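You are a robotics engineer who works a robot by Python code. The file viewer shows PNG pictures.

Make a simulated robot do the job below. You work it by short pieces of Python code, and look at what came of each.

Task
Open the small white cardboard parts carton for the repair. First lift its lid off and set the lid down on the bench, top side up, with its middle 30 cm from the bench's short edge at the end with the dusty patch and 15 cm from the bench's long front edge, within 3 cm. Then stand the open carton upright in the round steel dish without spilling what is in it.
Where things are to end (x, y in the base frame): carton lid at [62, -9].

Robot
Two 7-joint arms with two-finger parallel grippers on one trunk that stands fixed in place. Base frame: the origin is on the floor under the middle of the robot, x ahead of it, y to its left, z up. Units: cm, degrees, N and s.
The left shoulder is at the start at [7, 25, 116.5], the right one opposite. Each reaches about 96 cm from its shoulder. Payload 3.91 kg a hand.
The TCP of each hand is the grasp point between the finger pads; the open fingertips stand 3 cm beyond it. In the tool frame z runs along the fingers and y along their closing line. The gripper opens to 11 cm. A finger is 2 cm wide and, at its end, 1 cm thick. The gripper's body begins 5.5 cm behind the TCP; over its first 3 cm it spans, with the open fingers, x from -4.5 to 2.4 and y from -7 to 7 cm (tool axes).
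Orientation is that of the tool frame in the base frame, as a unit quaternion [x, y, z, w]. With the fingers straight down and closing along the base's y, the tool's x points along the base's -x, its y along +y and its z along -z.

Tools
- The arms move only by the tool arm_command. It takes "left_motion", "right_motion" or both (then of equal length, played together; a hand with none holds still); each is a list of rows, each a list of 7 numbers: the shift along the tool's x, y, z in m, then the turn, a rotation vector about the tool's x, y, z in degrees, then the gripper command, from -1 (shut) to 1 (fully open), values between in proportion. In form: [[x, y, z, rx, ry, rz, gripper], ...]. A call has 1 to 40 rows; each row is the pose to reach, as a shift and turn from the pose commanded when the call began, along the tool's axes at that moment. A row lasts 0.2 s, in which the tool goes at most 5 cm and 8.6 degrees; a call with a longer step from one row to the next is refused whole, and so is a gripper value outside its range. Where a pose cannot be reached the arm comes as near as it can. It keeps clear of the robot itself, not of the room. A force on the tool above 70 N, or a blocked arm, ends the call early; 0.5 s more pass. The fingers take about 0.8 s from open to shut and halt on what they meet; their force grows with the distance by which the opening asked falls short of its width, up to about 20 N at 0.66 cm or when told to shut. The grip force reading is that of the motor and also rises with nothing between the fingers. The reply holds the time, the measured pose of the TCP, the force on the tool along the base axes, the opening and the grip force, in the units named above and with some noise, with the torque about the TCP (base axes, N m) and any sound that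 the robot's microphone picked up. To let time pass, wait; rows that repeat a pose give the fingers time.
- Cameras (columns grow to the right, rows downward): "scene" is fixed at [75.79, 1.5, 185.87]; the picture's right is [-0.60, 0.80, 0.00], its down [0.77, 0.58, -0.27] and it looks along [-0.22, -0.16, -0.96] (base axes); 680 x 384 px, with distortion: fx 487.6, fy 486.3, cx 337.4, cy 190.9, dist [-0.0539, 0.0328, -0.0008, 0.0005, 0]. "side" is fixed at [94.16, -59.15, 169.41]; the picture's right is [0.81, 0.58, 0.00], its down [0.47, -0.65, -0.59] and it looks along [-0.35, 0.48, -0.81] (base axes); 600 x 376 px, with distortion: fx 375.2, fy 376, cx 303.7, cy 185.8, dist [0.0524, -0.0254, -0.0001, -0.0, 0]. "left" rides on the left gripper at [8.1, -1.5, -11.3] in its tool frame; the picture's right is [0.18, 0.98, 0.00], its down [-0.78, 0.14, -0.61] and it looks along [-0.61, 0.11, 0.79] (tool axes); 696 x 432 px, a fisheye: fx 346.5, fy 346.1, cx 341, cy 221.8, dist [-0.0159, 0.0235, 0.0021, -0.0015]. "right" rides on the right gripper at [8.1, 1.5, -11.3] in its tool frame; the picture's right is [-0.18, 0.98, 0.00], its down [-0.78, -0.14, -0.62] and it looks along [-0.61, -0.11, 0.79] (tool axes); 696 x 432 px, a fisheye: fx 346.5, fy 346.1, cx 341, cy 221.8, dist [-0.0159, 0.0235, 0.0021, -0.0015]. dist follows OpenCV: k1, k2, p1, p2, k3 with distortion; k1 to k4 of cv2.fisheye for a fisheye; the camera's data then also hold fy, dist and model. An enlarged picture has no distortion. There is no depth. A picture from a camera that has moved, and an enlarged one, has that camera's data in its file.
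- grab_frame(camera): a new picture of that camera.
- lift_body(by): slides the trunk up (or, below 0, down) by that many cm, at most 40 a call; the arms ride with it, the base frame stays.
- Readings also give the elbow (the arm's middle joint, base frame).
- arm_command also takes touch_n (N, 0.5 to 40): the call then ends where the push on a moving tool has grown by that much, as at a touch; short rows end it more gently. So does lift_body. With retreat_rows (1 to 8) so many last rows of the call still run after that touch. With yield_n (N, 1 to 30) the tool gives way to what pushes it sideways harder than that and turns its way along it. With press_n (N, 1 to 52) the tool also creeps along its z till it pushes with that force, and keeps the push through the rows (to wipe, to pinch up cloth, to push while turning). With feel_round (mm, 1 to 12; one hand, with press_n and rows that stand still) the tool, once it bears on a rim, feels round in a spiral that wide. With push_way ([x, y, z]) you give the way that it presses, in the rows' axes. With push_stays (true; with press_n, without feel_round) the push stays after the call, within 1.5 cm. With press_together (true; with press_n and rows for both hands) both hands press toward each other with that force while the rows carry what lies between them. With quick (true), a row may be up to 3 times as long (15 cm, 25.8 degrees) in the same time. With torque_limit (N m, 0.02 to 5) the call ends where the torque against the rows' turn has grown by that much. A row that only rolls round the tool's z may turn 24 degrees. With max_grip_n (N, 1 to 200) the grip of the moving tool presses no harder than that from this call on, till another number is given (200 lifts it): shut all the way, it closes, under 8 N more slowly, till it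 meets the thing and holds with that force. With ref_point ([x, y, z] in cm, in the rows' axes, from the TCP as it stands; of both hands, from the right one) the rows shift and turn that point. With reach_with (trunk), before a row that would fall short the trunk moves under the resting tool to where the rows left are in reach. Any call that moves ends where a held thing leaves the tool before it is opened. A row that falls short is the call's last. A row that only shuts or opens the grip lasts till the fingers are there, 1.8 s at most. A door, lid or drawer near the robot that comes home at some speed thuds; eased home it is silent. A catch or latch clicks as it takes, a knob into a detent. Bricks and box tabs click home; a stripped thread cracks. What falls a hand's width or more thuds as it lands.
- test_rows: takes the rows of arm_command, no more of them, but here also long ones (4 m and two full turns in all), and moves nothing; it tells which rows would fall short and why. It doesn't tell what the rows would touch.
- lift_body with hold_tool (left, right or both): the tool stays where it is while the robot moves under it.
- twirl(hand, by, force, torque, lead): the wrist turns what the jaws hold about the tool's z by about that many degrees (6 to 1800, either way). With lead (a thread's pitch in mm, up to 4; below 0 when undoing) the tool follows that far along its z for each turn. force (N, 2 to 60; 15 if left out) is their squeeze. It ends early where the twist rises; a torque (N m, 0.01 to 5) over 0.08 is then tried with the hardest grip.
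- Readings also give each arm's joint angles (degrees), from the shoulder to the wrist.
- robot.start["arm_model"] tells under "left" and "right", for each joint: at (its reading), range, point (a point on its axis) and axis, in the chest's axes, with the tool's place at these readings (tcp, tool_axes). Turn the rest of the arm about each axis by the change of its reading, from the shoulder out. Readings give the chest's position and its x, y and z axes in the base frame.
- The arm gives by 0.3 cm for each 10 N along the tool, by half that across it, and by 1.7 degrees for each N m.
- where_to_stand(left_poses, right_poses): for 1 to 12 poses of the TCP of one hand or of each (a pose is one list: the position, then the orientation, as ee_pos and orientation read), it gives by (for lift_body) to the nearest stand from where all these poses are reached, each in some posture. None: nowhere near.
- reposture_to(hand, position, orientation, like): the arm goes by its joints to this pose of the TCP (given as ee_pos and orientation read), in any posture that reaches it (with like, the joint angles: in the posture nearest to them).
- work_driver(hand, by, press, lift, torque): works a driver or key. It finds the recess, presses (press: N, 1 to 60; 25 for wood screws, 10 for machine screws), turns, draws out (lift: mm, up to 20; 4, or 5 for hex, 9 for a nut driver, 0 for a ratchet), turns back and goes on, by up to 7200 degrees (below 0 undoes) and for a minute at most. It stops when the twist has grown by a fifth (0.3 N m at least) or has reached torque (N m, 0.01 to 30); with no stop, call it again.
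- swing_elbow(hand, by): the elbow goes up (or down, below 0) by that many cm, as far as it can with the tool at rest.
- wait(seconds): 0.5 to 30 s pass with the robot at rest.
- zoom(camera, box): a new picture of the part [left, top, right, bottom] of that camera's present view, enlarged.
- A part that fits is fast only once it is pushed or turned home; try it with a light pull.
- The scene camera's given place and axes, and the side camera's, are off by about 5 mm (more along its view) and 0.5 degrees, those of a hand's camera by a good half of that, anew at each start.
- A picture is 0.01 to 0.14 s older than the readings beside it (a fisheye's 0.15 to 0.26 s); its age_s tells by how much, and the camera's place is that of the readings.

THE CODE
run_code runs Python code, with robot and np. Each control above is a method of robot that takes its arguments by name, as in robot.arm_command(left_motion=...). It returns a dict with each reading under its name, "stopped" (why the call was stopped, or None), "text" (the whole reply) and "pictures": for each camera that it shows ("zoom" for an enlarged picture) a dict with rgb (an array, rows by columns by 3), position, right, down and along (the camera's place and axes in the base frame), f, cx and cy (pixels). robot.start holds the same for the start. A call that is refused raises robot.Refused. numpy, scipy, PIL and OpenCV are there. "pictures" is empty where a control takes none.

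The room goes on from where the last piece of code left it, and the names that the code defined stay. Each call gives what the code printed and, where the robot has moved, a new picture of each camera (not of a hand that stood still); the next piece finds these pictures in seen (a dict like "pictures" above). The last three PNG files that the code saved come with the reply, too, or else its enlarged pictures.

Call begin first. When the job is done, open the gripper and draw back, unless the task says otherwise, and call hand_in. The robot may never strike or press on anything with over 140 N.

Request:
begin()

```text
The code runs in /workdir/runs/start0.
time_s: 0.0
left_ee_pos: [53.07, 17.39, 111.61]
left_orientation: [-0.001, 1.0, 0.0, -0.001]
left_ft_force: [-0.5, -0.1, -0.2]
left_wrist_torque: [0.0, -0.04, -0.01]
left_opening: 11.01
left_grasp_force: 0.0
left_joint angles: [91.4, 40.0, -69.6, 108.5, -82.0, 109.8, -110.0]
left_elbow: [38.97, 49.53, 118.08]
right_ee_pos: [53.87, -43.48, 109.34]
right_orientation: [0.0, 1.0, 0.0, -0.001]
right_ft_force: [0.2, -0.4, 0.5]
right_wrist_torque: [-0.03, -0.02, -0.02]
right_opening: 11.02
right_grasp_force: 0.0
right_joint angles: [-28.0, 125.8, 23.6, 102.4, 119.3, -75.4, 24.6]
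right_elbow: [19.7, -56.84, 136.87]
trunk travel left (down, up): [-60.0, 34.0]
chest position: [0.41, -0.15, 116.45]
chest axes: [[1.0, 0.0004, -0.0036], [-0.0004, 1.0, 0.0007], [0.0036, -0.0007, 1.0]]
at 0 s; pictures: scene, right, left, side
```

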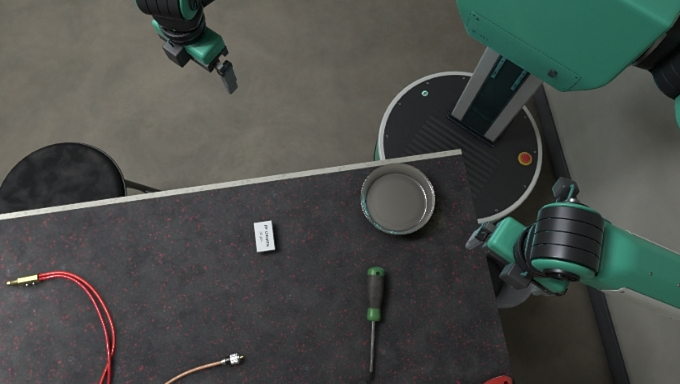

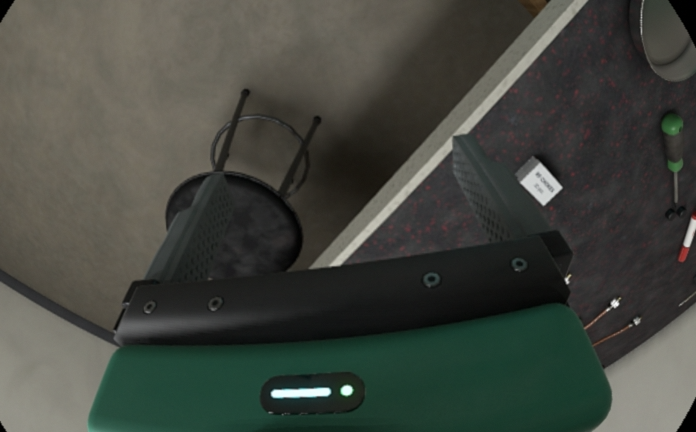

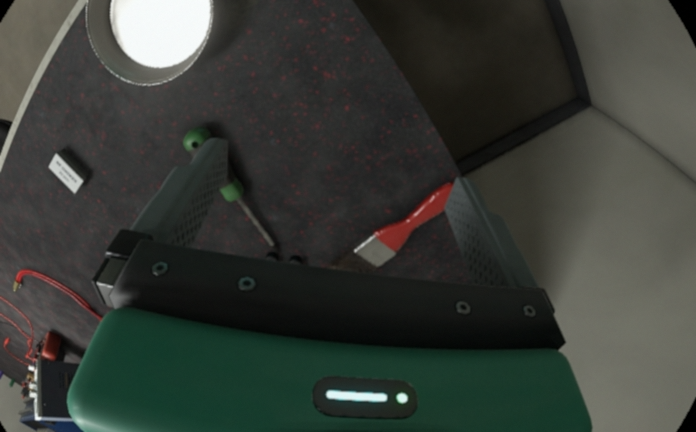

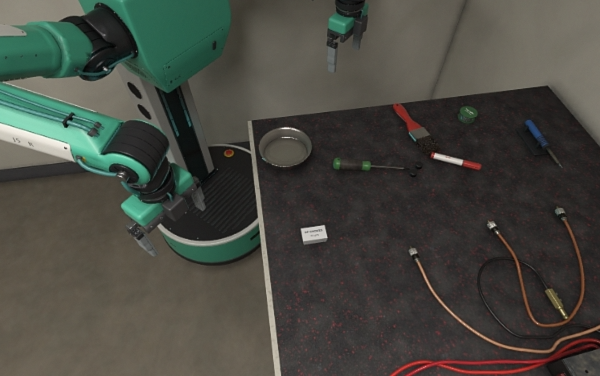

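```python
from PIL import Image
import cv2
print(robot.start.keys())
for k,p in robot.start['pictures'].items():
    print(k,{a:(b if a!='rgb' else b.shape) for a,b in p.items()})
z1=robot.zoom(camera='scene',box=[235,210,295,265])
z2=robot.zoom(camera='side',box=[285,212,345,258])
z3=robot.zoom(camera='scene',box=[340,140,480,250])
for z in (z1,z2,z3):
    print({a:(b if a!='rgb' else b.shape) for a,b in z['pictures']['zoom'].items()})
print(robot.start['arm_model'])
```

```text
dict_keys(['stopped', 'text', 'time_s', 'left_ee_pos', 'left_orientation', 'left_ft_force', 'left_wrist_torque', 'left_opening', 'left_grasp_force', 'left_joint angles', 'left_elbow', 'right_ee_pos', 'right_orientation', 'right_ft_force', 'right_wrist_torque', 'right_opening', 'right_grasp_force', 'right_joint angles', 'right_elbow', 'trunk travel left (down, up)', 'chest position', 'chest axes', 'pictures', 'arm_model'])
scene {'position': array([ 75.79,   1.5 , 185.87]), 'right': array([-0.6021,  0.7984,  0.    ]), 'down': array([ 0.7686,  0.5796, -0.2707]), 'along': array([-0.2161, -0.163 , -0.9627]), 'f': 487.6, 'cx': 337.4, 'cy': 190.9, 'fy': 486.3, 'dist': array([-0.0539,  0.0328, -0.0008,  0.0005,  0.    ]), 'model': 'radial', 'age_s': 0.085, 'rgb': (384, 680, 3)}
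right {'position': array([ 45.99, -42.29, 120.61]), 'right': array([1.78e-01, 9.84e-01, 8.00e-04]), 'down': array([ 0.7766, -0.141 ,  0.614 ]), 'along': array([ 0.6044, -0.1087, -0.7893]), 'f': 346.5, 'cx': 341.0, 'cy': 221.8, 'fy': 346.1, 'dist': array([-0.0159,  0.0235,  0.0021, -0.0015]), 'model': 'fisheye', 'age_s': 0.226, 'rgb': (432, 696, 3)}
left {'position': array([ 44.88,  15.8 , 122.8 ]), 'right': array([-1.797e-01,  9.837e-01, -6.000e-04]), 'down': array([0.7761, 0.1421, 0.6145]), 'along': array([ 0.6045,  0.1099, -0.789 ]), 'f': 346.5, 'cx': 341.0, 'cy': 221.8, 'fy': 346.1, 'dist': array([-0.0159,  0.0235,  0.0021, -0.0015]), 'model': 'fisheye', 'age_s': 0.202, 'rgb': (432, 696, 3)}
side {'position': array([ 94.16, -59.15, 169.41]), 'right': array([0.8111, 0.585 , 0.    ]), 'down': array([ 0.472 , -0.6545, -0.5906]), 'along': array([-0.3455,  0.479 , -0.8069]), 'f': 375.2, 'cx': 303.7, 'cy': 185.8, 'fy': 376.0, 'dist': array([ 0.0524, -0.0254, -0.0001, -0.    ,  0.    ]), 'model': 'radial', 'age_s': 0.066, 'rgb': (376, 600, 3)}
{'position': array([ 75.79,   1.5 , 185.87]), 'right': array([-0.6021,  0.7984,  0.    ]), 'down': array([ 0.7686,  0.5796, -0.2707]), 'along': array([-0.2161, -0.163 , -0.9627]), 'f': 3382.6, 'cx': 843.6, 'cy': -132.8, 'age_s': 0.085, 'rgb': (385, 680, 3)}
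{'position': array([ 94.16, -59.15, 169.41]), 'right': array([0.8111, 0.585 , 0.    ]), 'down': array([ 0.472 , -0.6545, -0.5906]), 'along': array([-0.3455,  0.479 , -0.8069]), 'f': 3085.7, 'cx': 207.3, 'cy': -215.0, 'age_s': 0.066, 'rgb': (377, 600, 3)}
{'position': array([ 75.79,   1.5 , 185.87]), 'right': array([-0.6021,  0.7984,  0.    ]), 'down': array([ 0.7686,  0.5796, -0.2707]), 'along': array([-0.2161, -0.163 , -0.9627]), 'f': 1693.8, 'cx': 86.5, 'cy': 177.8, 'age_s': 0.085, 'rgb': (385, 680, 3)}
{'left': {'at': [91.44, 40.05, -69.55, 108.48, -81.99, 109.78, -109.95], 'range': [[-66.0, 170.0], [-23.0, 147.0], [-147.0, 147.0], [2.0, 144.0], [-164.0, 164.0], [-115.0, 115.0], [-172.0, 172.0]], 'point': [[6.58, 17.52, 0.04], [6.58, 25.08, 0.04], [15.76, 32.8, 0.3], [38.37, 49.38, 1.64], [43.98, 39.68, 5.95], [52.02, 17.44, 14.54], [52.06, 17.44, 9.04]], 'axis': [[0.0, -1.0, 0.0007], [-0.0288, 0.0007, 0.9996], [-0.7652, -0.6434, -0.0216], [0.2517, -0.2681, -0.93], [-0.3195, 0.884, -0.3413], [0.9397, 0.3419, 0.0058], [-0.0065, 0.0009, 1.0]], 'slides': [False, False, False, False, False, False, False], 'tcp': [52.15, 17.43, -4.46], 'tool_axes': [[-1.0, -0.0007, -0.0065], [-0.0007, 1.0, -0.0009], [0.0065, -0.0009, -1.0]]}, 'right': {'at': [-27.98, 125.81, 23.63, 102.36, 119.26, -75.38, 24.55], 'range': [[-66.0, 170.0], [-23.0, 147.0], [-147.0, 147.0], [2.0, 144.0], [-164.0, 164.0], [-115.0, 115.0], [-172.0, 172.0]], 'point': [[6.58, -17.36, 0.07], [6.58, -24.92, 0.07], [9.85, -34.65, 6.29], [19.41, -56.87, 20.53], [30.79, -53.59, 18.55], [52.97, -43.46, 12.33], [53.0, -43.47, 6.83]], 'axis': [[0.0, -1.0, 0.0007], [-0.8848, 0.0003, 0.4659], [0.2726, -0.8106, 0.5183], [-0.0084, 0.5367, 0.8438], [0.8814, 0.4025, -0.2472], [0.4162, -0.9093, 0.0032], [0.0062, -0.0007, -1.0]],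 'slides': [False, False, False, False, False, False, False], 'tcp': [53.08, -43.48, -6.67], 'tool_axes': [[-1.0, -0.0008, -0.0062], [-0.0008, 1.0, -0.0007], [0.0062, -0.0007, -1.0]]}}
at 0 s; pictures: 002_zoom.png, 003_zoom.png, 004_zoom.png
```

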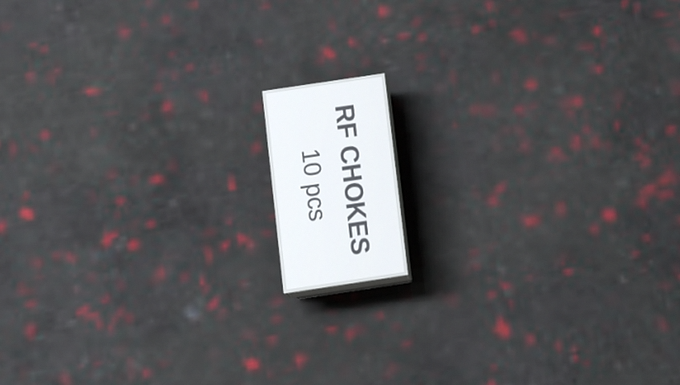

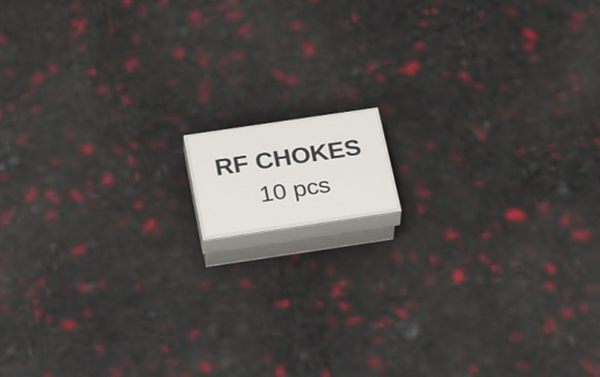

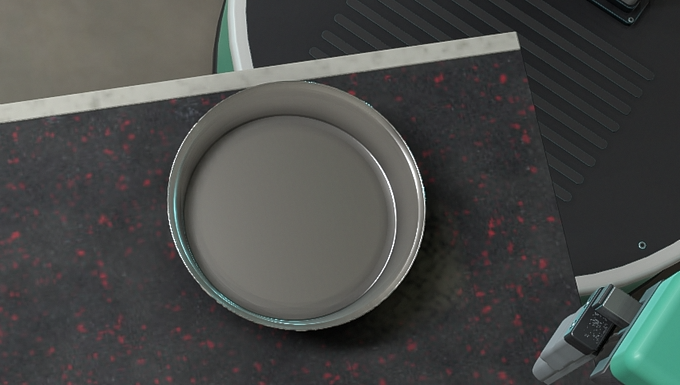

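```python
def ray(p,u,v):
    fx=p['f']; fy=p.get('fy',fx)
    K=np.array([[fx,0,p['cx']],[0,fy,p['cy']],[0,0,1.]])
    pt=np.array([[[u,v]]],float)
    if p.get('model')=='fisheye':
        x,y=cv2.fisheye.undistortPoints(pt,K,np.array(p['dist'],float))[0,0]
    elif p.get('model')=='radial':
        x,y=cv2.undistortPoints(pt,K,np.array(p['dist'],float))[0,0]
    else:
        x,y=(u-p['cx'])/fx,(v-p['cy'])/fy
    d=p['right']*x+p['down']*y+p['along']
    return np.array(p['position'],float),d/np.linalg.norm(d)
def proj(p,X):
    d=np.array(X,float)-p['position']
    c=np.array([d@p['right'],d@p['down'],d@p['along']])
    fx=p['f']; fy=p.get('fy',fx)
    K=np.array([[fx,0,p['cx']],[0,fy,p['cy']],[0,0,1.]])
    if p.get('model')=='fisheye':
        return cv2.fisheye.projectPoints(c.reshape(1,1,3),np.zeros(3),np.zeros(3),K,np.array(p['dist'],float))[0].ravel()
    D=np.array(p['dist'],float) if p.get('model')=='radial' else np.zeros(5)
    return cv2.projectPoints(c.reshape(1,1,3),np.zeros(3),np.zeros(3),K,D)[0].ravel()
def tri(*obs):
    A=np.zeros((3,3));b=np.zeros(3);rs=[]
    for p,u,v in obs:
        o,d=ray(p,u,v);M=np.eye(3)-np.outer(d,d);A+=M;b+=M@o;rs.append((o,M))
    X=np.linalg.solve(A,b)
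    return X,[round(float(np.linalg.norm(M@(X-o))),2) for o,M in rs]
def onz(p,u,v,z):
    o,d=ray(p,u,v);return o+d*(z-o[2])/d[2]
np.set_printoptions(precision=2,suppress=True)
P1=z1['pictures']['zoom'];P2=z2['pictures']['zoom'];P3=z3['pictures']['zoom']
# text top-left, top-right, bottom-right, bottom-left
cs=[((384,73),(183,135)),((410,275),(378,107)),((283,293),(401,210)),((262,91),(202,240))]
C=[]
for a,b in cs:
    X,e=tri((P1,*a),(P2,*b));C.append(X);print(X,e)
C=np.array(C);print(C.mean(0),[np.linalg.norm(C[i]-C[i-1]) for i in range(4)])
S=robot.start['pictures']
print('corner',tri((P3,517,32),(S['side'],248,121)))
z4=robot.zoom(camera='side',box=[235,105,335,175])
z5=robot.zoom(camera='side',box=[330,80,580,200])
```

```text
[ 66.84 -22.07  88.59] [0.27, 0.27]
[ 70.99 -17.74  88.39] [0.29, 0.29]
[ 73.57 -20.32  88.55] [0.32, 0.32]
[ 69.39 -24.59  88.61] [0.3, 0.3]
[ 70.2  -21.18  88.53] [np.float64(3.5858729475636855), np.float64(6.001661969912048), np.float64(3.6544757683275866), np.float64(5.980199026718222)]
corner (array([29.6 ,  0.45, 86.14]), [0.02, 0.02])
at 0 s; pictures: 005_zoom.png, 006_zoom.png
```

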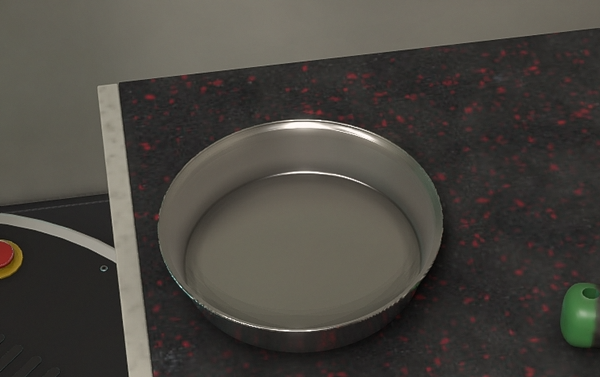

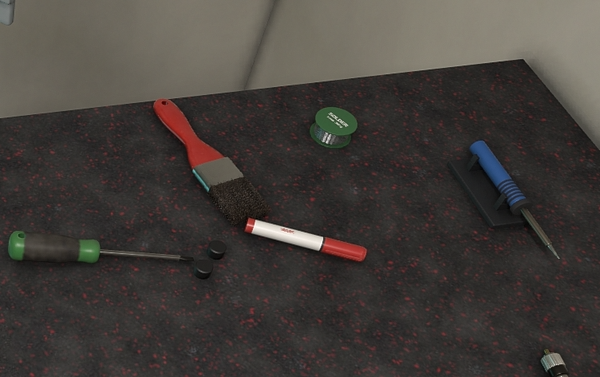

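```python
P4=z4['pictures']['zoom'];P5=z5['pictures']['zoom']
print('corner',tri((P3,517,32),(P4,97,86)), tri((P3,520,49),(P4,119,83)))
zb=86.0
for nm,p,pts in [('scene',S['scene'],[(461,150),(0,213),(513,383)]),('side',S['side'],[(248,121),(275,375),(548,86)])]:
    print(nm,[onz(p,*q,zb) for q in pts])
# carton base bottom corners
print(onz(P2,206,267,86),onz(P2,394,239,86))
for z in (85.5,86,86.5): print(z,onz(P2,206,267,z),onz(P2,394,239,z))
for z in (87,87.5,88): print(z,onz(P2,203,254,z),onz(P2,401,225,z))
# dish rim
def circ(P):
    A=np.c_[2*P[:,0],2*P[:,1],np.ones(len(P))];s=np.linalg.lstsq(A,(P[:,:2]**2).sum(1),rcond=None)[0]
    return s[:2],np.sqrt(s[2]+s[0]**2+s[1]**2)
for z in (88,89,90,91):
    a=np.array([onz(P3,u,v,z) for u,v in [(167,205),(296,81),(426,203),(296,329),(205,116),(388,292)]])
    b=np.array([onz(P4,u,v,z) for u,v in [(158,230),(300,120),(443,220),(300,333)]])
    print(z,circ(a),circ(b))
```

```text
corner (array([29.47,  0.42, 86.04]), [0.06, 0.06]) (array([30.45,  1.2 , 86.25]), [0.02, 0.02])
scene [array([29.67,  0.56, 86.  ]), array([100.87, -70.13,  86.  ]), array([63.87, 35.11, 86.  ])]
side [array([29.51,  0.55, 86.  ]), array([ 81.12, -50.88,  86.  ]), array([100.51,  71.51,  86.  ])]
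[ 68.92 -24.22  86.  ] [ 72.98 -20.13  86.  ]
85.5 [ 68.77 -24.01  85.5 ] [ 72.85 -19.9   85.5 ]
86 [ 68.92 -24.22  86.  ] [ 72.98 -20.13  86.  ]
86.5 [ 69.07 -24.43  86.5 ] [ 73.11 -20.37  86.5 ]
87 [ 68.9  -24.34  87.  ] [ 73.14 -20.09  87.  ]
87.5 [ 69.05 -24.56  87.5 ] [ 73.27 -20.32  87.5 ]
88 [ 69.2  -24.77  88.  ] [ 73.4  -20.56  88.  ]
88 (array([47.48, -4.15]), np.float64(7.665945734119171)) (array([46.63, -2.46]), np.float64(7.674790613845222))
89 (array([47.77, -4.09]), np.float64(7.587617893778541)) (array([47.21, -3.15]), np.float64(7.580517298357659))
90 (array([48.06, -4.03]), np.float64(7.509290053438249)) (array([47.8 , -3.85]), np.float64(7.486243982869985))
91 (array([48.35, -3.98]), np.float64(7.430962213097693)) (array([48.38, -4.54]), np.float64(7.39197066738218))
at 0 s; pictures: none, as the robot has not moved
```

```python
from scipy.spatial.transform import Rotation as Rot
last=dict(robot.start)
cmd={h:[np.array(last[h+'_ee_pos'],float),Rot.from_quat(last[h+'_orientation'])] for h in ('left','right')}
grip={'left':1.0,'right':1.0}
R0=Rot.from_quat([0,1,0,0])
def Ryaw(a): return Rot.from_euler('z',a,degrees=True)*R0
def g_of(w): return float(np.clip(w/11*2-1,-1,1))
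def show(r,h):
    print('t',r['time_s'],'stopped',r['stopped'],'|',h,'pos',r[h+'_ee_pos'],'q',r[h+'_orientation'],'F',r[h+'_ft_force'],'open',r[h+'_opening'],'gf',r[h+'_grasp_force'])
def mkrows(h,pos,R=None,g=None,step=3.0,astep=6.0,hold=0,n=None):
    p0,Rc=cmd[h]
    R=Rc if R is None else R
    pos=p0 if pos is None else np.array(pos,float)
    g=grip[h] if g is None else g
    d=Rc.inv().apply(pos-p0); rv=(Rc.inv()*R).as_rotvec(degrees=True)
    if n is None: n=max(1,int(np.ceil(np.linalg.norm(d)/step)),int(np.ceil(np.linalg.norm(rv)/astep)))
    rows=[list(d*(i/n)/100)+list(rv*i/n)+[g] for i in range(1,n+1)]
    rows+= [rows[-1]]*hold
    return [[float(x) for x in r] for r in rows],pos,R,g
def move(h,pos=None,R=None,g=None,step=3.0,astep=6.0,hold=0,n=None,**kw):
    global last
    rows,pos,R,g=mkrows(h,pos,R,g,step,astep,hold,n)
    r=robot.arm_command(**{h+'_motion':rows},**kw)
    last=r; grip[h]=g
    if r['stopped'] or np.linalg.norm(np.array(r[h+'_ee_pos'])-pos)>0.8:
        print('NOTE',r['text'])
        cmd[h]=[np.array(r[h+'_ee_pos'],float),Rot.from_quat(r[h+'_orientation'])]
    else: cmd[h]=[pos,R]
    show(r,h)
    return r
rows,*_=mkrows('right',[70.2,-21.2,100],Ryaw(46))
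print(robot.test_rows(right_motion=rows)['text'])
print('screwdriver',onz(S['scene'],376,267,87),onz(S['scene'],372,380,86.5))
```

```text
right hand would fall short: row 9, 10 (row 9: joint 1, 2 at its end (1 is at the shoulder); short by 0.9 cm and 1.0 degrees; another posture of the arm reaches the last pose; with reach_with the robot looks for a place from which the rows are in reach)
screwdriver [61.69  0.63 87.  ] [79.73 12.79 86.5 ]
at 0 s; pictures: scene, side
```

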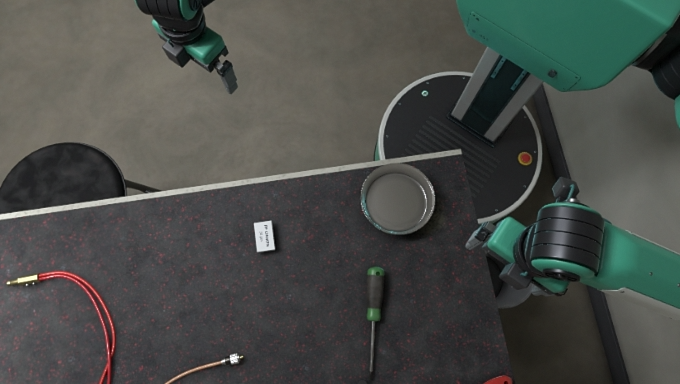

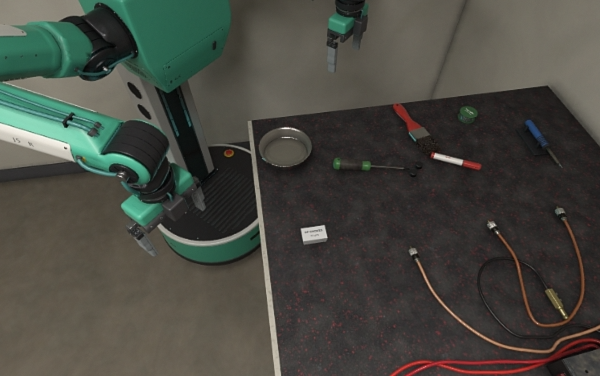

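```python
from scipy.optimize import least_squares
AM=robot.start['arm_model']
def fk(h,q,chest=None):
    m=AM[h];R=np.eye(3);t=np.zeros(3);pts=[]
    for i in range(7):
        a=np.array(m['axis'][i]);a=a/np.linalg.norm(a);p=np.array(m['point'][i])
        pts.append(R@p+t)
        Ri=Rot.from_rotvec(a*np.radians(q[i]-m['at'][i])).as_matrix()
        t=R@(p-Ri@p)+t;R=R@Ri
    c=np.array(last['chest position'] if chest is None else chest)
    return R@np.array(m['tcp'])+t+c, R@np.array(m['tool_axes']).T, np.array(pts)+c
def iks(h,pos,R,n=30,chest=None,seed=0,q0=None):
    rg=np.array(AM[h]['range']);mid=rg.mean(1);half=(rg[:,1]-rg[:,0])/2
    rng=np.random.default_rng(seed);out=[]
    for k in range(n):
        s=mid+half*rng.uniform(-.8,.8,7) if q0 is None else np.clip(q0,rg[:,0]+.1,rg[:,1]-.1)
        def f(q):
            p,M,_=fk(h,q,chest)
            return np.r_[p-pos,Rot.from_matrix(M@R.as_matrix().T).as_rotvec()*30,0.3*((q-mid)/half)**3]
        r=least_squares(f,s,bounds=(rg[:,0],rg[:,1]),max_nfev=60)
        if np.linalg.norm(r.fun[:6])<0.3:
            if not any(np.abs(r.x-o[1]).max()<15 for o in out):
                out.append((float(np.min(half-np.abs(r.x-mid))),r.x,fk(h,r.x,chest)[2][3]))
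    return sorted(out,key=lambda o:-o[0])
for pos in ([70.2,-21.2,100],[70.2,-21.2,90],[62,-9,89],[48,-4,90]):
  for yaw in (46,-44):
    print(pos,yaw)
    for o in iks('right',np.array(pos),Ryaw(yaw),n=10)[:3]: print('   ',round(o[0]),o[1].round(),o[2].round())
```

```text
[70.2, -21.2, 100] 46
    27 [ 96.  32. -97.  75.  96. -88.  -3.] [ 42. -45. 120.]
    0 [ 112.   27. -126.   75.  -63.   72.  172.] [ 41. -42. 129.]
    0 [  70.   26.  -51.   75. -117.  113.  172.] [ 42. -41. 105.]
[70.2, -21.2, 100] -44
    30 [  99.   32. -102.   75.  -81.   85.  -94.] [ 42. -45. 122.]
    27 [ 96.  32. -98.  75.  97. -88.  87.] [ 42. -45. 120.]
[70.2, -21.2, 90] 46
    32 [ 85.  32. -94.  74.  88. -83.  -3.] [ 42. -45. 114.]
    0 [ 106.   24. -132.   74.  -64.   62.  172.] [ 43. -40. 125.]
    0 [  65.   28.  -59.   74. -116.  101.  172.] [ 40. -42. 103.]
[70.2, -21.2, 90] -44
    35 [ 88.  32. -99.  74. -89.  80. -93.] [ 42. -44. 115.]
    32 [ 85.  32. -94.  74.  88. -83.  87.] [ 42. -45. 114.]
    0 [  52.  -22.   27.   74.  142.  115. -155.] [ 38. -11.  95.]
[62, -9, 89] 46
    35 [ 87.  26. -99.  89.  88. -80.  17.] [ 44. -41. 115.]
    9 [  89.   25. -101.   89.  -91.   78. -163.] [ 44. -40. 116.]
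[62, -9, 89] -44
    37 [  89.   25. -101.   89.  -91.   78.  -73.] [ 44. -40. 115.]
    34 [ 86.  26. -97.  89.  87. -81. 107.] [ 44. -41. 114.]
[48, -4, 90] 46
    33 [  89.   25. -101.  111.   85.  -80.   41.] [ 44. -40. 116.]
    33 [  92.   24. -104.  111.  -93.   77. -139.] [ 44. -40. 118.]
[48, -4, 90] -44
    33 [  88.   25. -100.  111.   85.  -80.  131.] [ 44. -40. 115.]
    33 [  92.   25. -104.  111.  -93.   77.  -49.] [ 44. -40. 117.]
at 0 s; pictures: none, as the robot has not moved
```

```python
def repost(h,pos,R,like):
    global last
    r=robot.reposture_to(hand=h,position=[float(x) for x in pos],orientation=[float(x) for x in R.as_quat()],like=[float(x) for x in like])
    last=r;print(r['text'])
    if r['stopped']: cmd[h]=[np.array(r[h+'_ee_pos'],float),Rot.from_quat(r[h+'_orientation'])]
    else: cmd[h]=[np.array(pos,float),R]
    return r
tgt=np.array([66,-27,108.])
o=iks('right',tgt,Ryaw(46),n=1,q0=np.array([96,32,-97,75,96,-88,-3.]))[0];print(o)
q0=np.array(last['right_joint angles'])
for s in np.linspace(0,1,7):
    p,M,pts=fk('right',q0+(o[1]-q0)*s);print(p,pts[3],pts[5])
r=repost('right',tgt,Ryaw(46),o[1])
```

```text
(23.031896849411197, array([ 106.69,   41.43, -100.66,   83.94,  102.48,  -91.97,   -4.44]), array([ 37.04, -50.05, 125.3 ]))
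[ 53.45 -43.62 109.73] [ 19.82 -57.02 136.97] [ 53.37 -43.61 128.73]
[ 48.61 -55.69 109.19] [ 10.37 -62.17 131.21] [ 47.03 -57.75 128.01]
[ 46.67 -58.82 102.95] [  7.42 -64.79 121.64] [ 44.47 -64.28 121.01]
[ 50.26 -53.63  96.98] [ 11.83 -64.69 113.17] [ 48.78 -62.06 113.94]
[ 56.67 -43.58  95.85] [ 21.24 -61.95 110.15] [ 57.03 -52.65 112.54]
[ 62.28 -33.39  99.93] [ 31.2  -56.91 114.56] [ 63.8  -39.58 117.83]
[ 66. -27. 108.] [ 37.04 -50.05 125.3 ] [ 66.   -26.99 127.  ]
time_s: 6.4
left_ee_pos: [53.1, 17.43, 111.6]
left_orientation: [-0.001, 1.0, 0.0, -0.002]
left_ft_force: [-0.5, 0.5, 0.3]
left_wrist_torque: [-0.02, 0.03, 0.0]
left_opening: 11.01
left_grasp_force: 0.0
left_joint angles: [91.8, 40.2, -70.0, 108.5, -81.8, 109.5, -109.9]
left_elbow: [38.88, 49.37, 118.2]
right_ee_pos: [66.06, -27.11, 107.99]
right_orientation: [-0.392, 0.92, 0.0, 0.002]
right_ft_force: [-0.5, 0.1, 0.7]
right_wrist_torque: [0.02, 0.03, 0.0]
right_opening: 11.02
right_grasp_force: 0.1
right_joint angles: [104.0, 42.5, -95.3, 85.3, 99.8, -94.6, -3.4]
right_elbow: [36.98, -50.81, 123.74]
trunk travel left (down, up): [-60.0, 34.0]
chest position: [0.54, -0.02, 116.42]
chest axes: [[1.0, 0.0, -0.0042], [0.0, 1.0, 0.0002], [0.0042, -0.0002, 1.0]]
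at 6 s; pictures: scene, right, side
```

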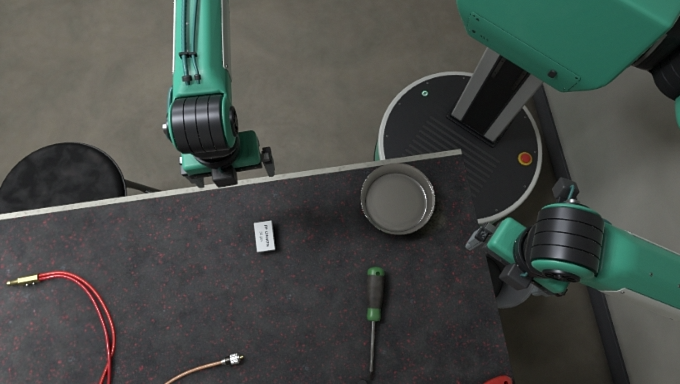

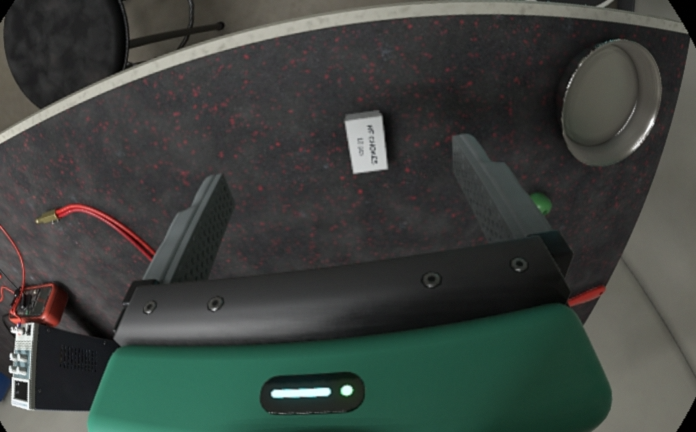

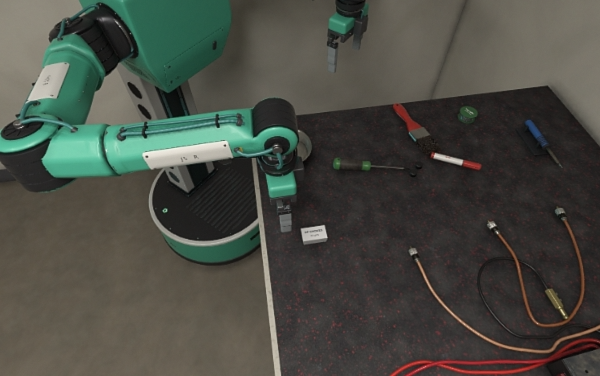

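```python
def zoomat(cam,X,half=40,p=None):
    if p is None: p=robot.grab_frame(camera=cam)['pictures'][cam]
    u,v=proj(p,X);H,W=p['rgb'].shape[:2];hv=half*H/W
    box=[int(max(0,u-half)),int(max(0,v-hv)),int(min(W,u+half)),int(min(H,v+hv))]
    return robot.zoom(camera=cam,box=box)['pictures']['zoom']
CC=np.array([70.2,-21.2,88.5])
ZA=zoomat('right',CC-[0,0,1],65)
r=move('right',[66.0,-25.4,94],hold=2)
robot.wait(seconds=0.5)
ZB=zoomat('right',CC-[0,0,1],100)
r=move('right',[70.2,-21.2,94],hold=2)
robot.wait(seconds=0.5)
ZC=zoomat('right',CC-[0,0,1],110)
for Z in (ZA,ZB,ZC): print([proj(Z,c).round() for c in C])
```

```text
t 8.0 stopped None | right pos [66.05, -25.23, 93.92] q [-0.392, 0.92, 0.0, 0.001] F [0.3, 0.7, -0.4] open 11.02 gf 0.0
t 9.6 stopped None | right pos [70.46, -21.13, 94.0] q [-0.391, 0.92, 0.0, 0.0] F [-0.3, 0.5, -0.5] open 11.02 gf 0.1
[array([422., 222.]), array([454., 505.]), array([274., 534.]), array([224., 255.])]
[array([428., 239.]), array([461., 480.]), array([283., 506.]), array([221., 269.])]
[array([427., 211.]), array([466., 513.]), array([287., 542.]), array([212., 249.])]
at 10 s; pictures: scene, right, side, 012_zoom.png, 016_zoom.png, 020_zoom.png
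```

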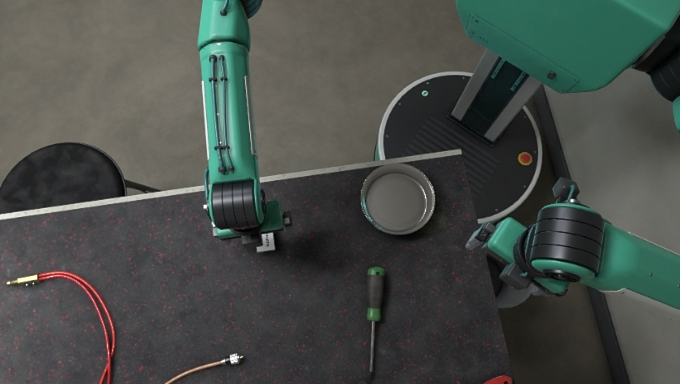

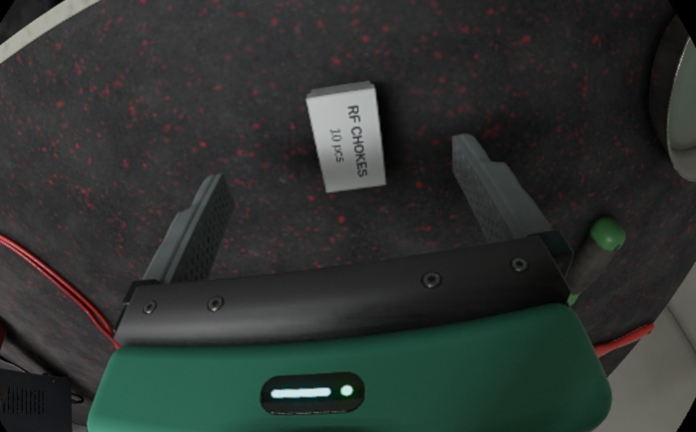

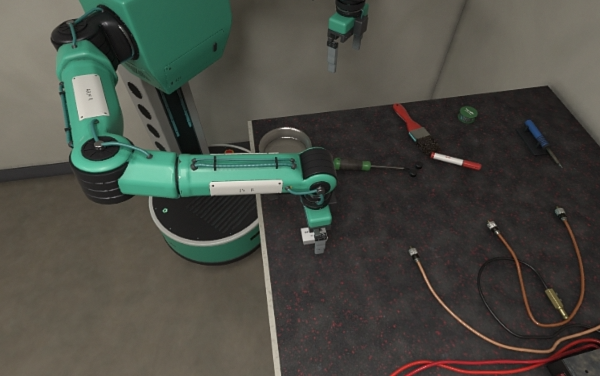

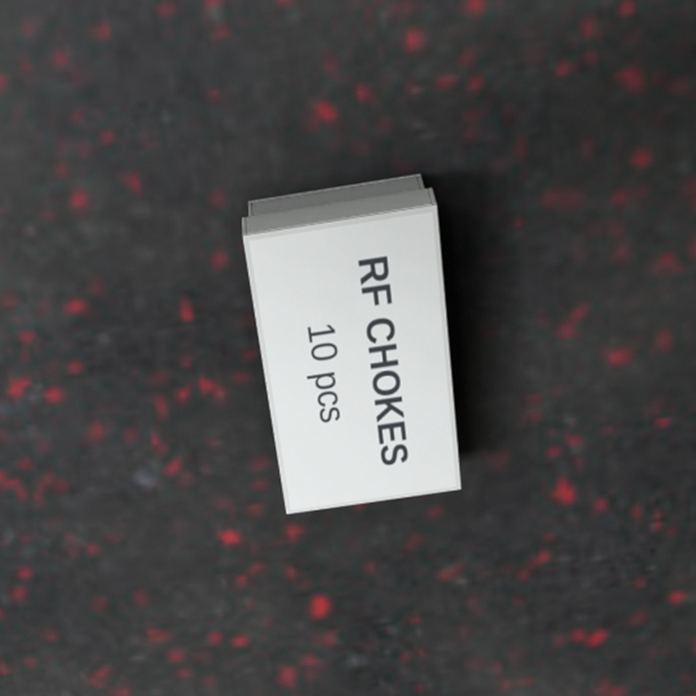

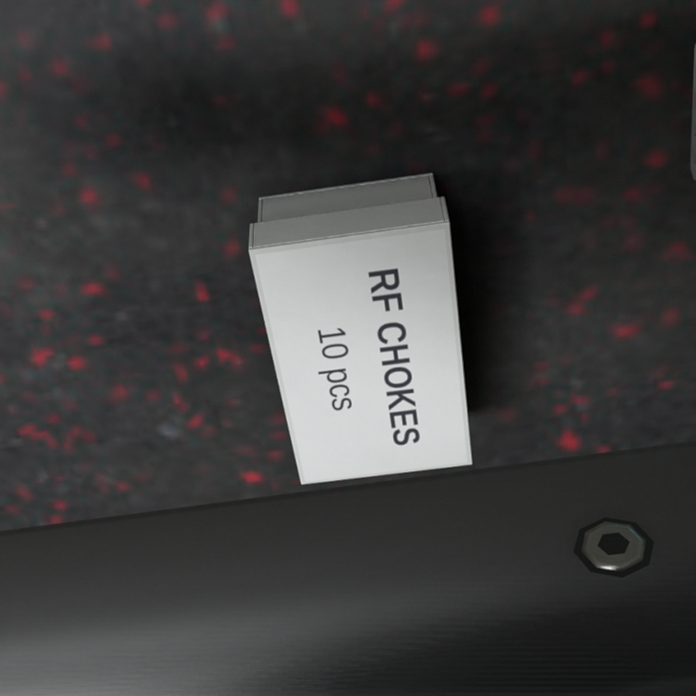

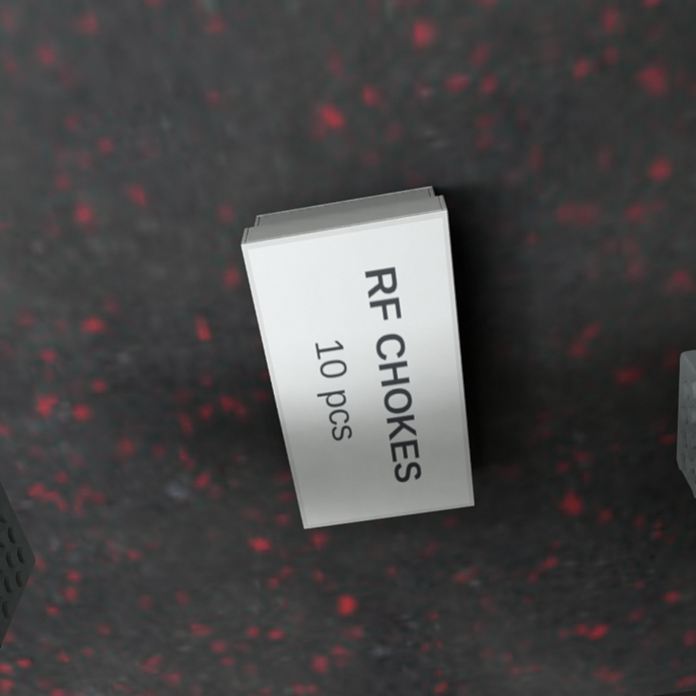

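```python
A=[(437,205),(460,490),(287,514),(243,237)]
B=[(449,222),(472,464),(302,484),(249,251)]
Cc=[(447,209),(474,506),(304,528),(241,246)]
H=[]
for a,b,c in zip(A,B,Cc):
    X,e=tri((ZA,*a),(ZB,*b),(ZC,*c));H.append(X);print(X,e)
H=np.array(H);print(H.mean(0),[np.linalg.norm(H[i]-H[i-1]).round(2) for i in range(4)])
d=(H[1]-H[0]+H[2]-H[3]);print('yaw',np.degrees(np.arctan2(d[1],d[0])))
print('skirt',tri((ZA,432,188),(ZB,444,197),(ZC,443,196)),tri((ZA,242,218),(ZB,250,224),(ZC,245,229)))
print('foot',tri((ZA,421,174),(ZB,433,173),(ZC,432,186)),tri((ZA,248,201),(ZB,259,198),(ZC,256,216)))
for Z,Q in ((ZA,A),(ZB,B),(ZC,Cc)):
    print(np.mean([onz(Z,*q,88.5) for q in Q],0))
ZS=zoomat('side',[70.2,-21.2,91],40)
ZT=zoomat('scene',[70.2,-21.2,91],50)
```

```text
[ 66.69 -21.69  87.82] [0.13, 0.06, 0.09]
[ 70.86 -17.57  87.96] [0.09, 0.06, 0.1]
[ 73.34 -20.09  87.98] [0.09, 0.06, 0.08]
[ 69.27 -24.19  87.77] [0.14, 0.07, 0.08]
[ 70.04 -20.88  87.88] [np.float64(3.59), np.float64(5.86), np.float64(3.53), np.float64(5.78)]
yaw 44.929657219659454
skirt (array([ 66.72, -21.66,  86.9 ]), [0.14, 0.06, 0.09]) (array([ 69.26, -24.2 ,  86.87]), [0.14, 0.07, 0.08])
foot (array([ 66.87, -21.67,  85.8 ]), [0.13, 0.07, 0.09]) (array([ 69.25, -24.05,  85.8 ]), [0.15, 0.08, 0.08])
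[ 69.78 -21.2   88.5 ]
[ 69.65 -21.15  88.5 ]
[ 69.9 -21.   88.5]
at 10 s; pictures: 023_zoom.png, 025_zoom.png
```

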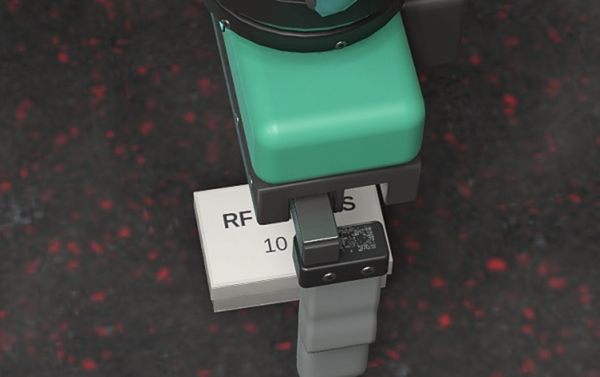

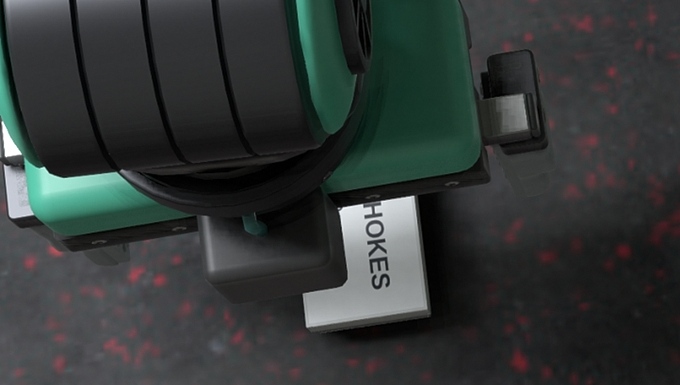

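```python
r=move('right',[70.05,-21.0,90.6],Ryaw(45.3),g=g_of(8),step=1.0,hold=3)
r=move('right',[70.05,-21.0,88.2],step=0.1,touch_n=2.5)
print(r['text'])
r=robot.wait(seconds=0.5);show(r,'right')
```

```text
t 11.5 stopped None | right pos [69.97, -20.93, 90.55] q [-0.388, 0.922, 0.001, 0.0] F [0.6, -0.4, 0.6] open 8.0 gf 0.1
NOTE time_s: 15.8
left_ee_pos: [52.99, 17.27, 111.58]
left_orientation: [-0.001, 1.0, 0.0, -0.002]
left_ft_force: [-0.4, 1.0, 0.0]
left_wrist_torque: [0.01, -0.01, 0.0]
left_opening: 11.01
left_grasp_force: 0.1
left_joint angles: [92.7, 39.9, -69.6, 108.0, -81.0, 110.2, -109.8]
left_elbow: [38.86, 49.29, 117.89]
right_ee_pos: [70.08, -21.06, 89.0]
right_orientation: [-0.388, 0.922, 0.001, 0.0]
right_ft_force: [0.2, 0.4, 0.0]
right_wrist_torque: [-0.02, 0.01, -0.03]
right_opening: 8.0
right_grasp_force: 0.1
right_joint angles: [90.3, 32.2, -101.6, 76.2, 92.9, -78.7, -1.9]
right_elbow: [42.11, -44.56, 115.37]
right joints allow a turn about the tool's z of: [170.0, -170.0]
trunk travel left (down, up): [-59.1, 34.9]
chest position: [0.53, -0.02, 115.41]
chest axes: [[1.0, 0.0, -0.0044], [0.0, 1.0, 0.0], [0.0044, 0.0, 1.0]]
stopped in row 19 (right hand): the force on the tool changed by as much as was asked; the commanded pose now lies on the row's line, as far along as the tool got
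t 15.8 stopped stopped in row 19 (right hand): the force on the tool changed by as much as was asked; the commanded pose now lies on the row's line, as far along as the tool got | right pos [70.08, -21.06, 89.0] q [-0.388, 0.922, 0.001, 0.0] F [0.2, 0.4, 0.0] open 8.0 gf 0.1
time_s: 15.8
left_ee_pos: [52.99, 17.27, 111.58]
left_orientation: [-0.001, 1.0, 0.0, -0.002]
left_ft_force: [-0.4, 1.0, 0.0]
left_wrist_torque: [0.01, -0.01, 0.0]
left_opening: 11.01
left_grasp_force: 0.1
left_joint angles: [92.7, 39.9, -69.6, 108.0, -81.0, 110.2, -109.8]
left_elbow: [38.86, 49.29, 117.89]
right_ee_pos: [70.08, -21.06, 89.0]
right_orientation: [-0.388, 0.922, 0.001, 0.0]
right_ft_force: [0.2, 0.4, 0.0]
right_wrist_torque: [-0.02, 0.01, -0.03]
right_opening: 8.0
right_grasp_force: 0.1
right_joint angles: [90.3, 32.2, -101.6, 76.2, 92.9, -78.7, -1.9]
right_elbow: [42.11, -44.56, 115.37]
right joints allow a turn about the tool's z of: [170.0, -170.0]
trunk travel left (down, up): [-59.1, 34.9]
chest position: [0.53, -0.02, 115.41]
chest axes: [[1.0, 0.0, -0.0044], [0.0, 1.0, 0.0], [0.0044, 0.0, 1.0]]
stopped in row 19 (right hand): the force on the tool changed by as much as was asked; the commanded pose now lies on the row's line, as far along as the tool got
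t 16.3 stopped None | right pos [70.08, -21.06, 89.01] q [-0.388, 0.922, 0.001, 0.0] F [0.3, 0.8, -0.5] open 8.0 gf 0.0
at 16 s; pictures: scene, right, side
```

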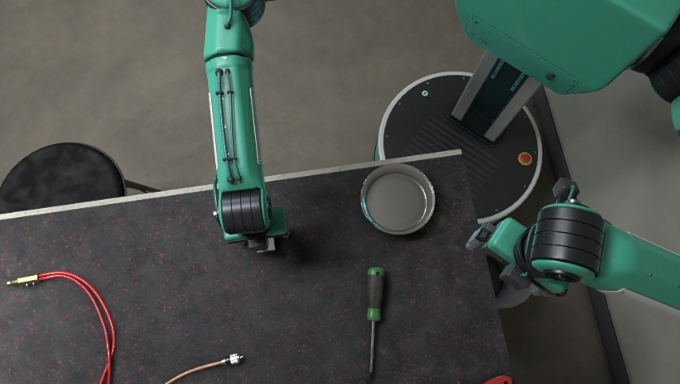

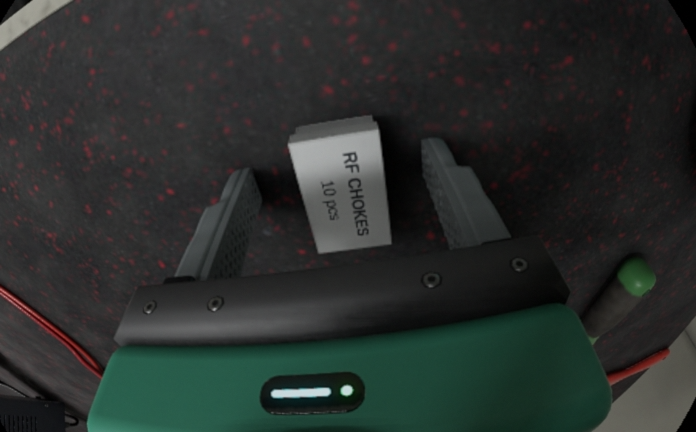

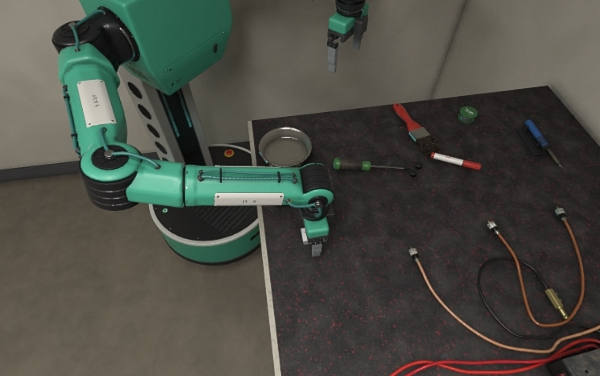

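```python
cmd['right'][1]=Ryaw(45.4)
r=move('right',[70.05,-21.0,90.2],g=g_of(4.8),step=0.5,hold=5)
r=robot.wait(seconds=0.5);show(r,'right')
ZD=zoomat('right',[70.05,-21,87.5],100)
ZS=zoomat('side',[70.05,-21,87.5],30)
```

```text
t 17.9 stopped None | right pos [70.02, -20.93, 90.19] q [-0.383, 0.924, 0.001, 0.0] F [0.2, 1.0, -0.2] open 4.8 gf 0.0
t 18.4 stopped None | right pos [70.02, -20.93, 90.19] q [-0.383, 0.924, 0.001, 0.0] F [-0.1, -0.4, 0.4] open 4.8 gf 0.1
at 18 s; pictures: scene, right, side, 033_zoom.png, 035_zoom.png
```

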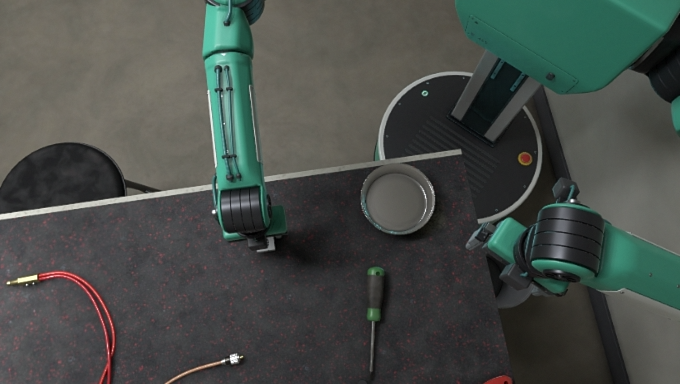

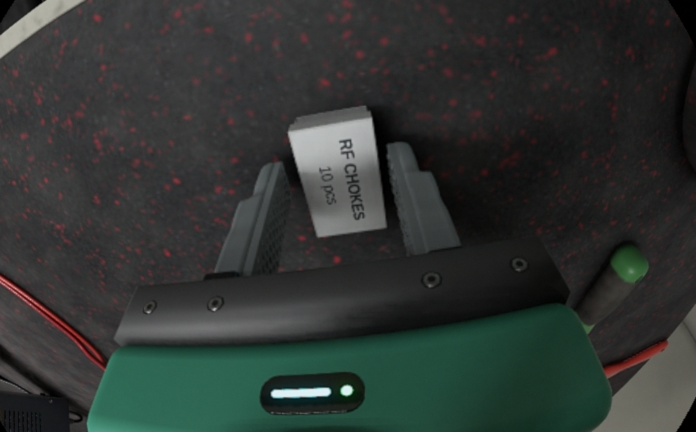

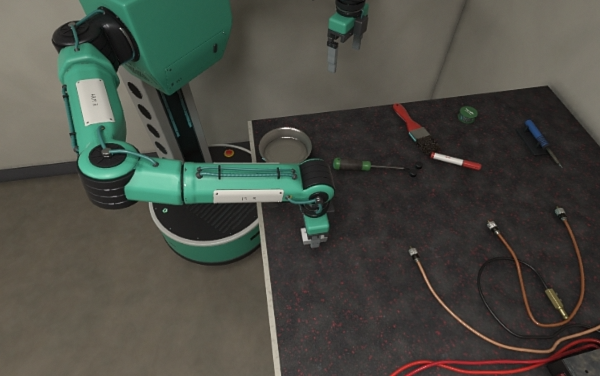

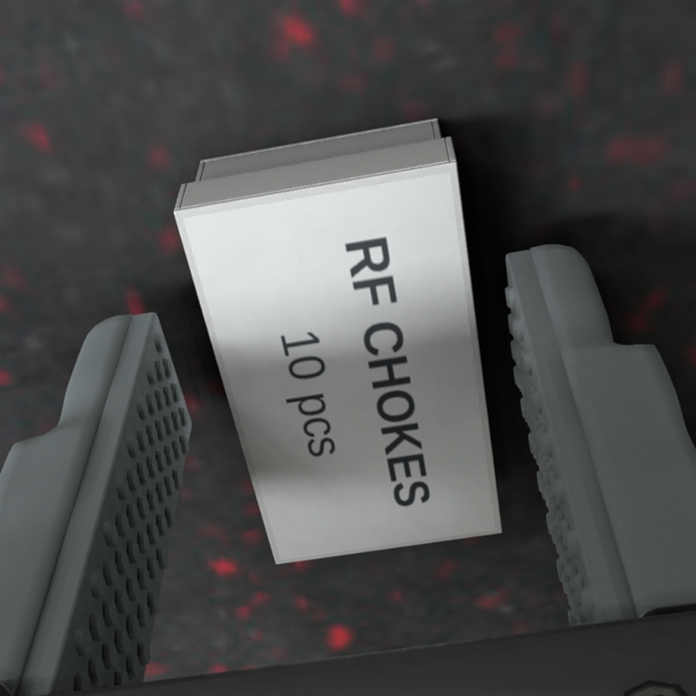

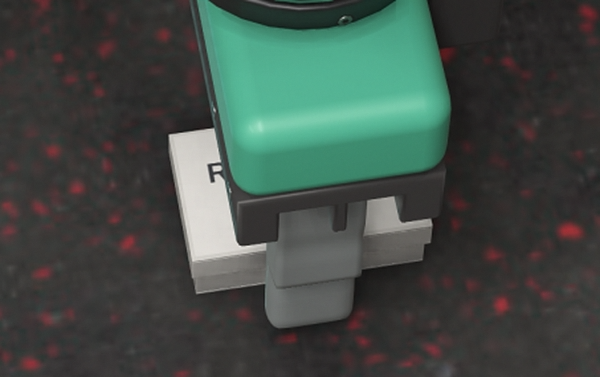

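```python
Rm=Rot.from_quat(last['right_orientation']);pm=np.array(last['right_ee_pos'])
tl=lambda X:Rm.inv().apply(X-pm)
for zt in (88.05,):
    L=np.array([tl(onz(ZD,*q,zt)) for q in [(456,162),(501,533),(276,564),(174,211)]]);print(L,L.mean(0))
print('tips',[tl(onz(ZD,*q,87.2)) for q in [(156,313),(191,425),(506,254)]])
```

```text
[[ 2.83  1.75  2.14]
 [-3.05  1.72  2.15]
 [-3.04 -1.8   2.14]
 [ 2.84 -1.79  2.13]] [-0.1  -0.03  2.14]
tips [array([ 1.1 , -2.65,  2.98]), array([-0.81, -2.66,  2.99]), array([1.11, 2.28, 2.99])]
at 18 s; pictures: none, as the robot has not moved
```

```python
pg=pm+Rm.apply([-0.25,0.14,0]);pg[2]=90.2;print(pg)
r=move('right',pg,hold=2)
r=move('right',g=-1,hold=4,max_grip_n=3)
r=robot.wait(seconds=0.5);show(r,'right')
ZE=zoomat('right',[70.05,-21,87.5],100)
r=move('right',pg+[0,0,0.6],step=0.1,hold=2)
r=robot.wait(seconds=1.0);show(r,'right')
ZF=zoomat('right',[70.05,-21,87.5],100)
ZS=zoomat('side',[70.05,-21,87.5],30)
```

```text
[ 70.1  -20.65  90.2 ]
t 19.1 stopped None | right pos [70.04, -20.53, 90.21] q [-0.383, 0.924, 0.001, 0.0] F [0.1, -0.6, 0.6] open 4.8 gf 0.1
t 21.1 stopped None | right pos [70.02, -20.58, 90.2] q [-0.384, 0.923, 0.002, -0.002] F [0.1, -0.6, 0.5] open 3.56 gf 4.3
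t 21.6 stopped None | right pos [70.02, -20.58, 90.2] q [-0.384, 0.923, 0.002, -0.002] F [0.4, -0.6, 0.7] open 3.56 gf 4.8
t 23.3 stopped None | right pos [70.04, -20.66, 90.78] q [-0.384, 0.923, 0.002, -0.002] F [0.1, 0.1, -0.2] open 3.56 gf 4.2
t 24.3 stopped None | right pos [70.04, -20.66, 90.77] q [-0.384, 0.923, 0.002, -0.002] F [-0.4, 0.6, 0.8] open 3.56 gf 4.8
at 24 s; pictures: scene, right, side, 041_zoom.png, 045_zoom.png, 047_zoom.png
```

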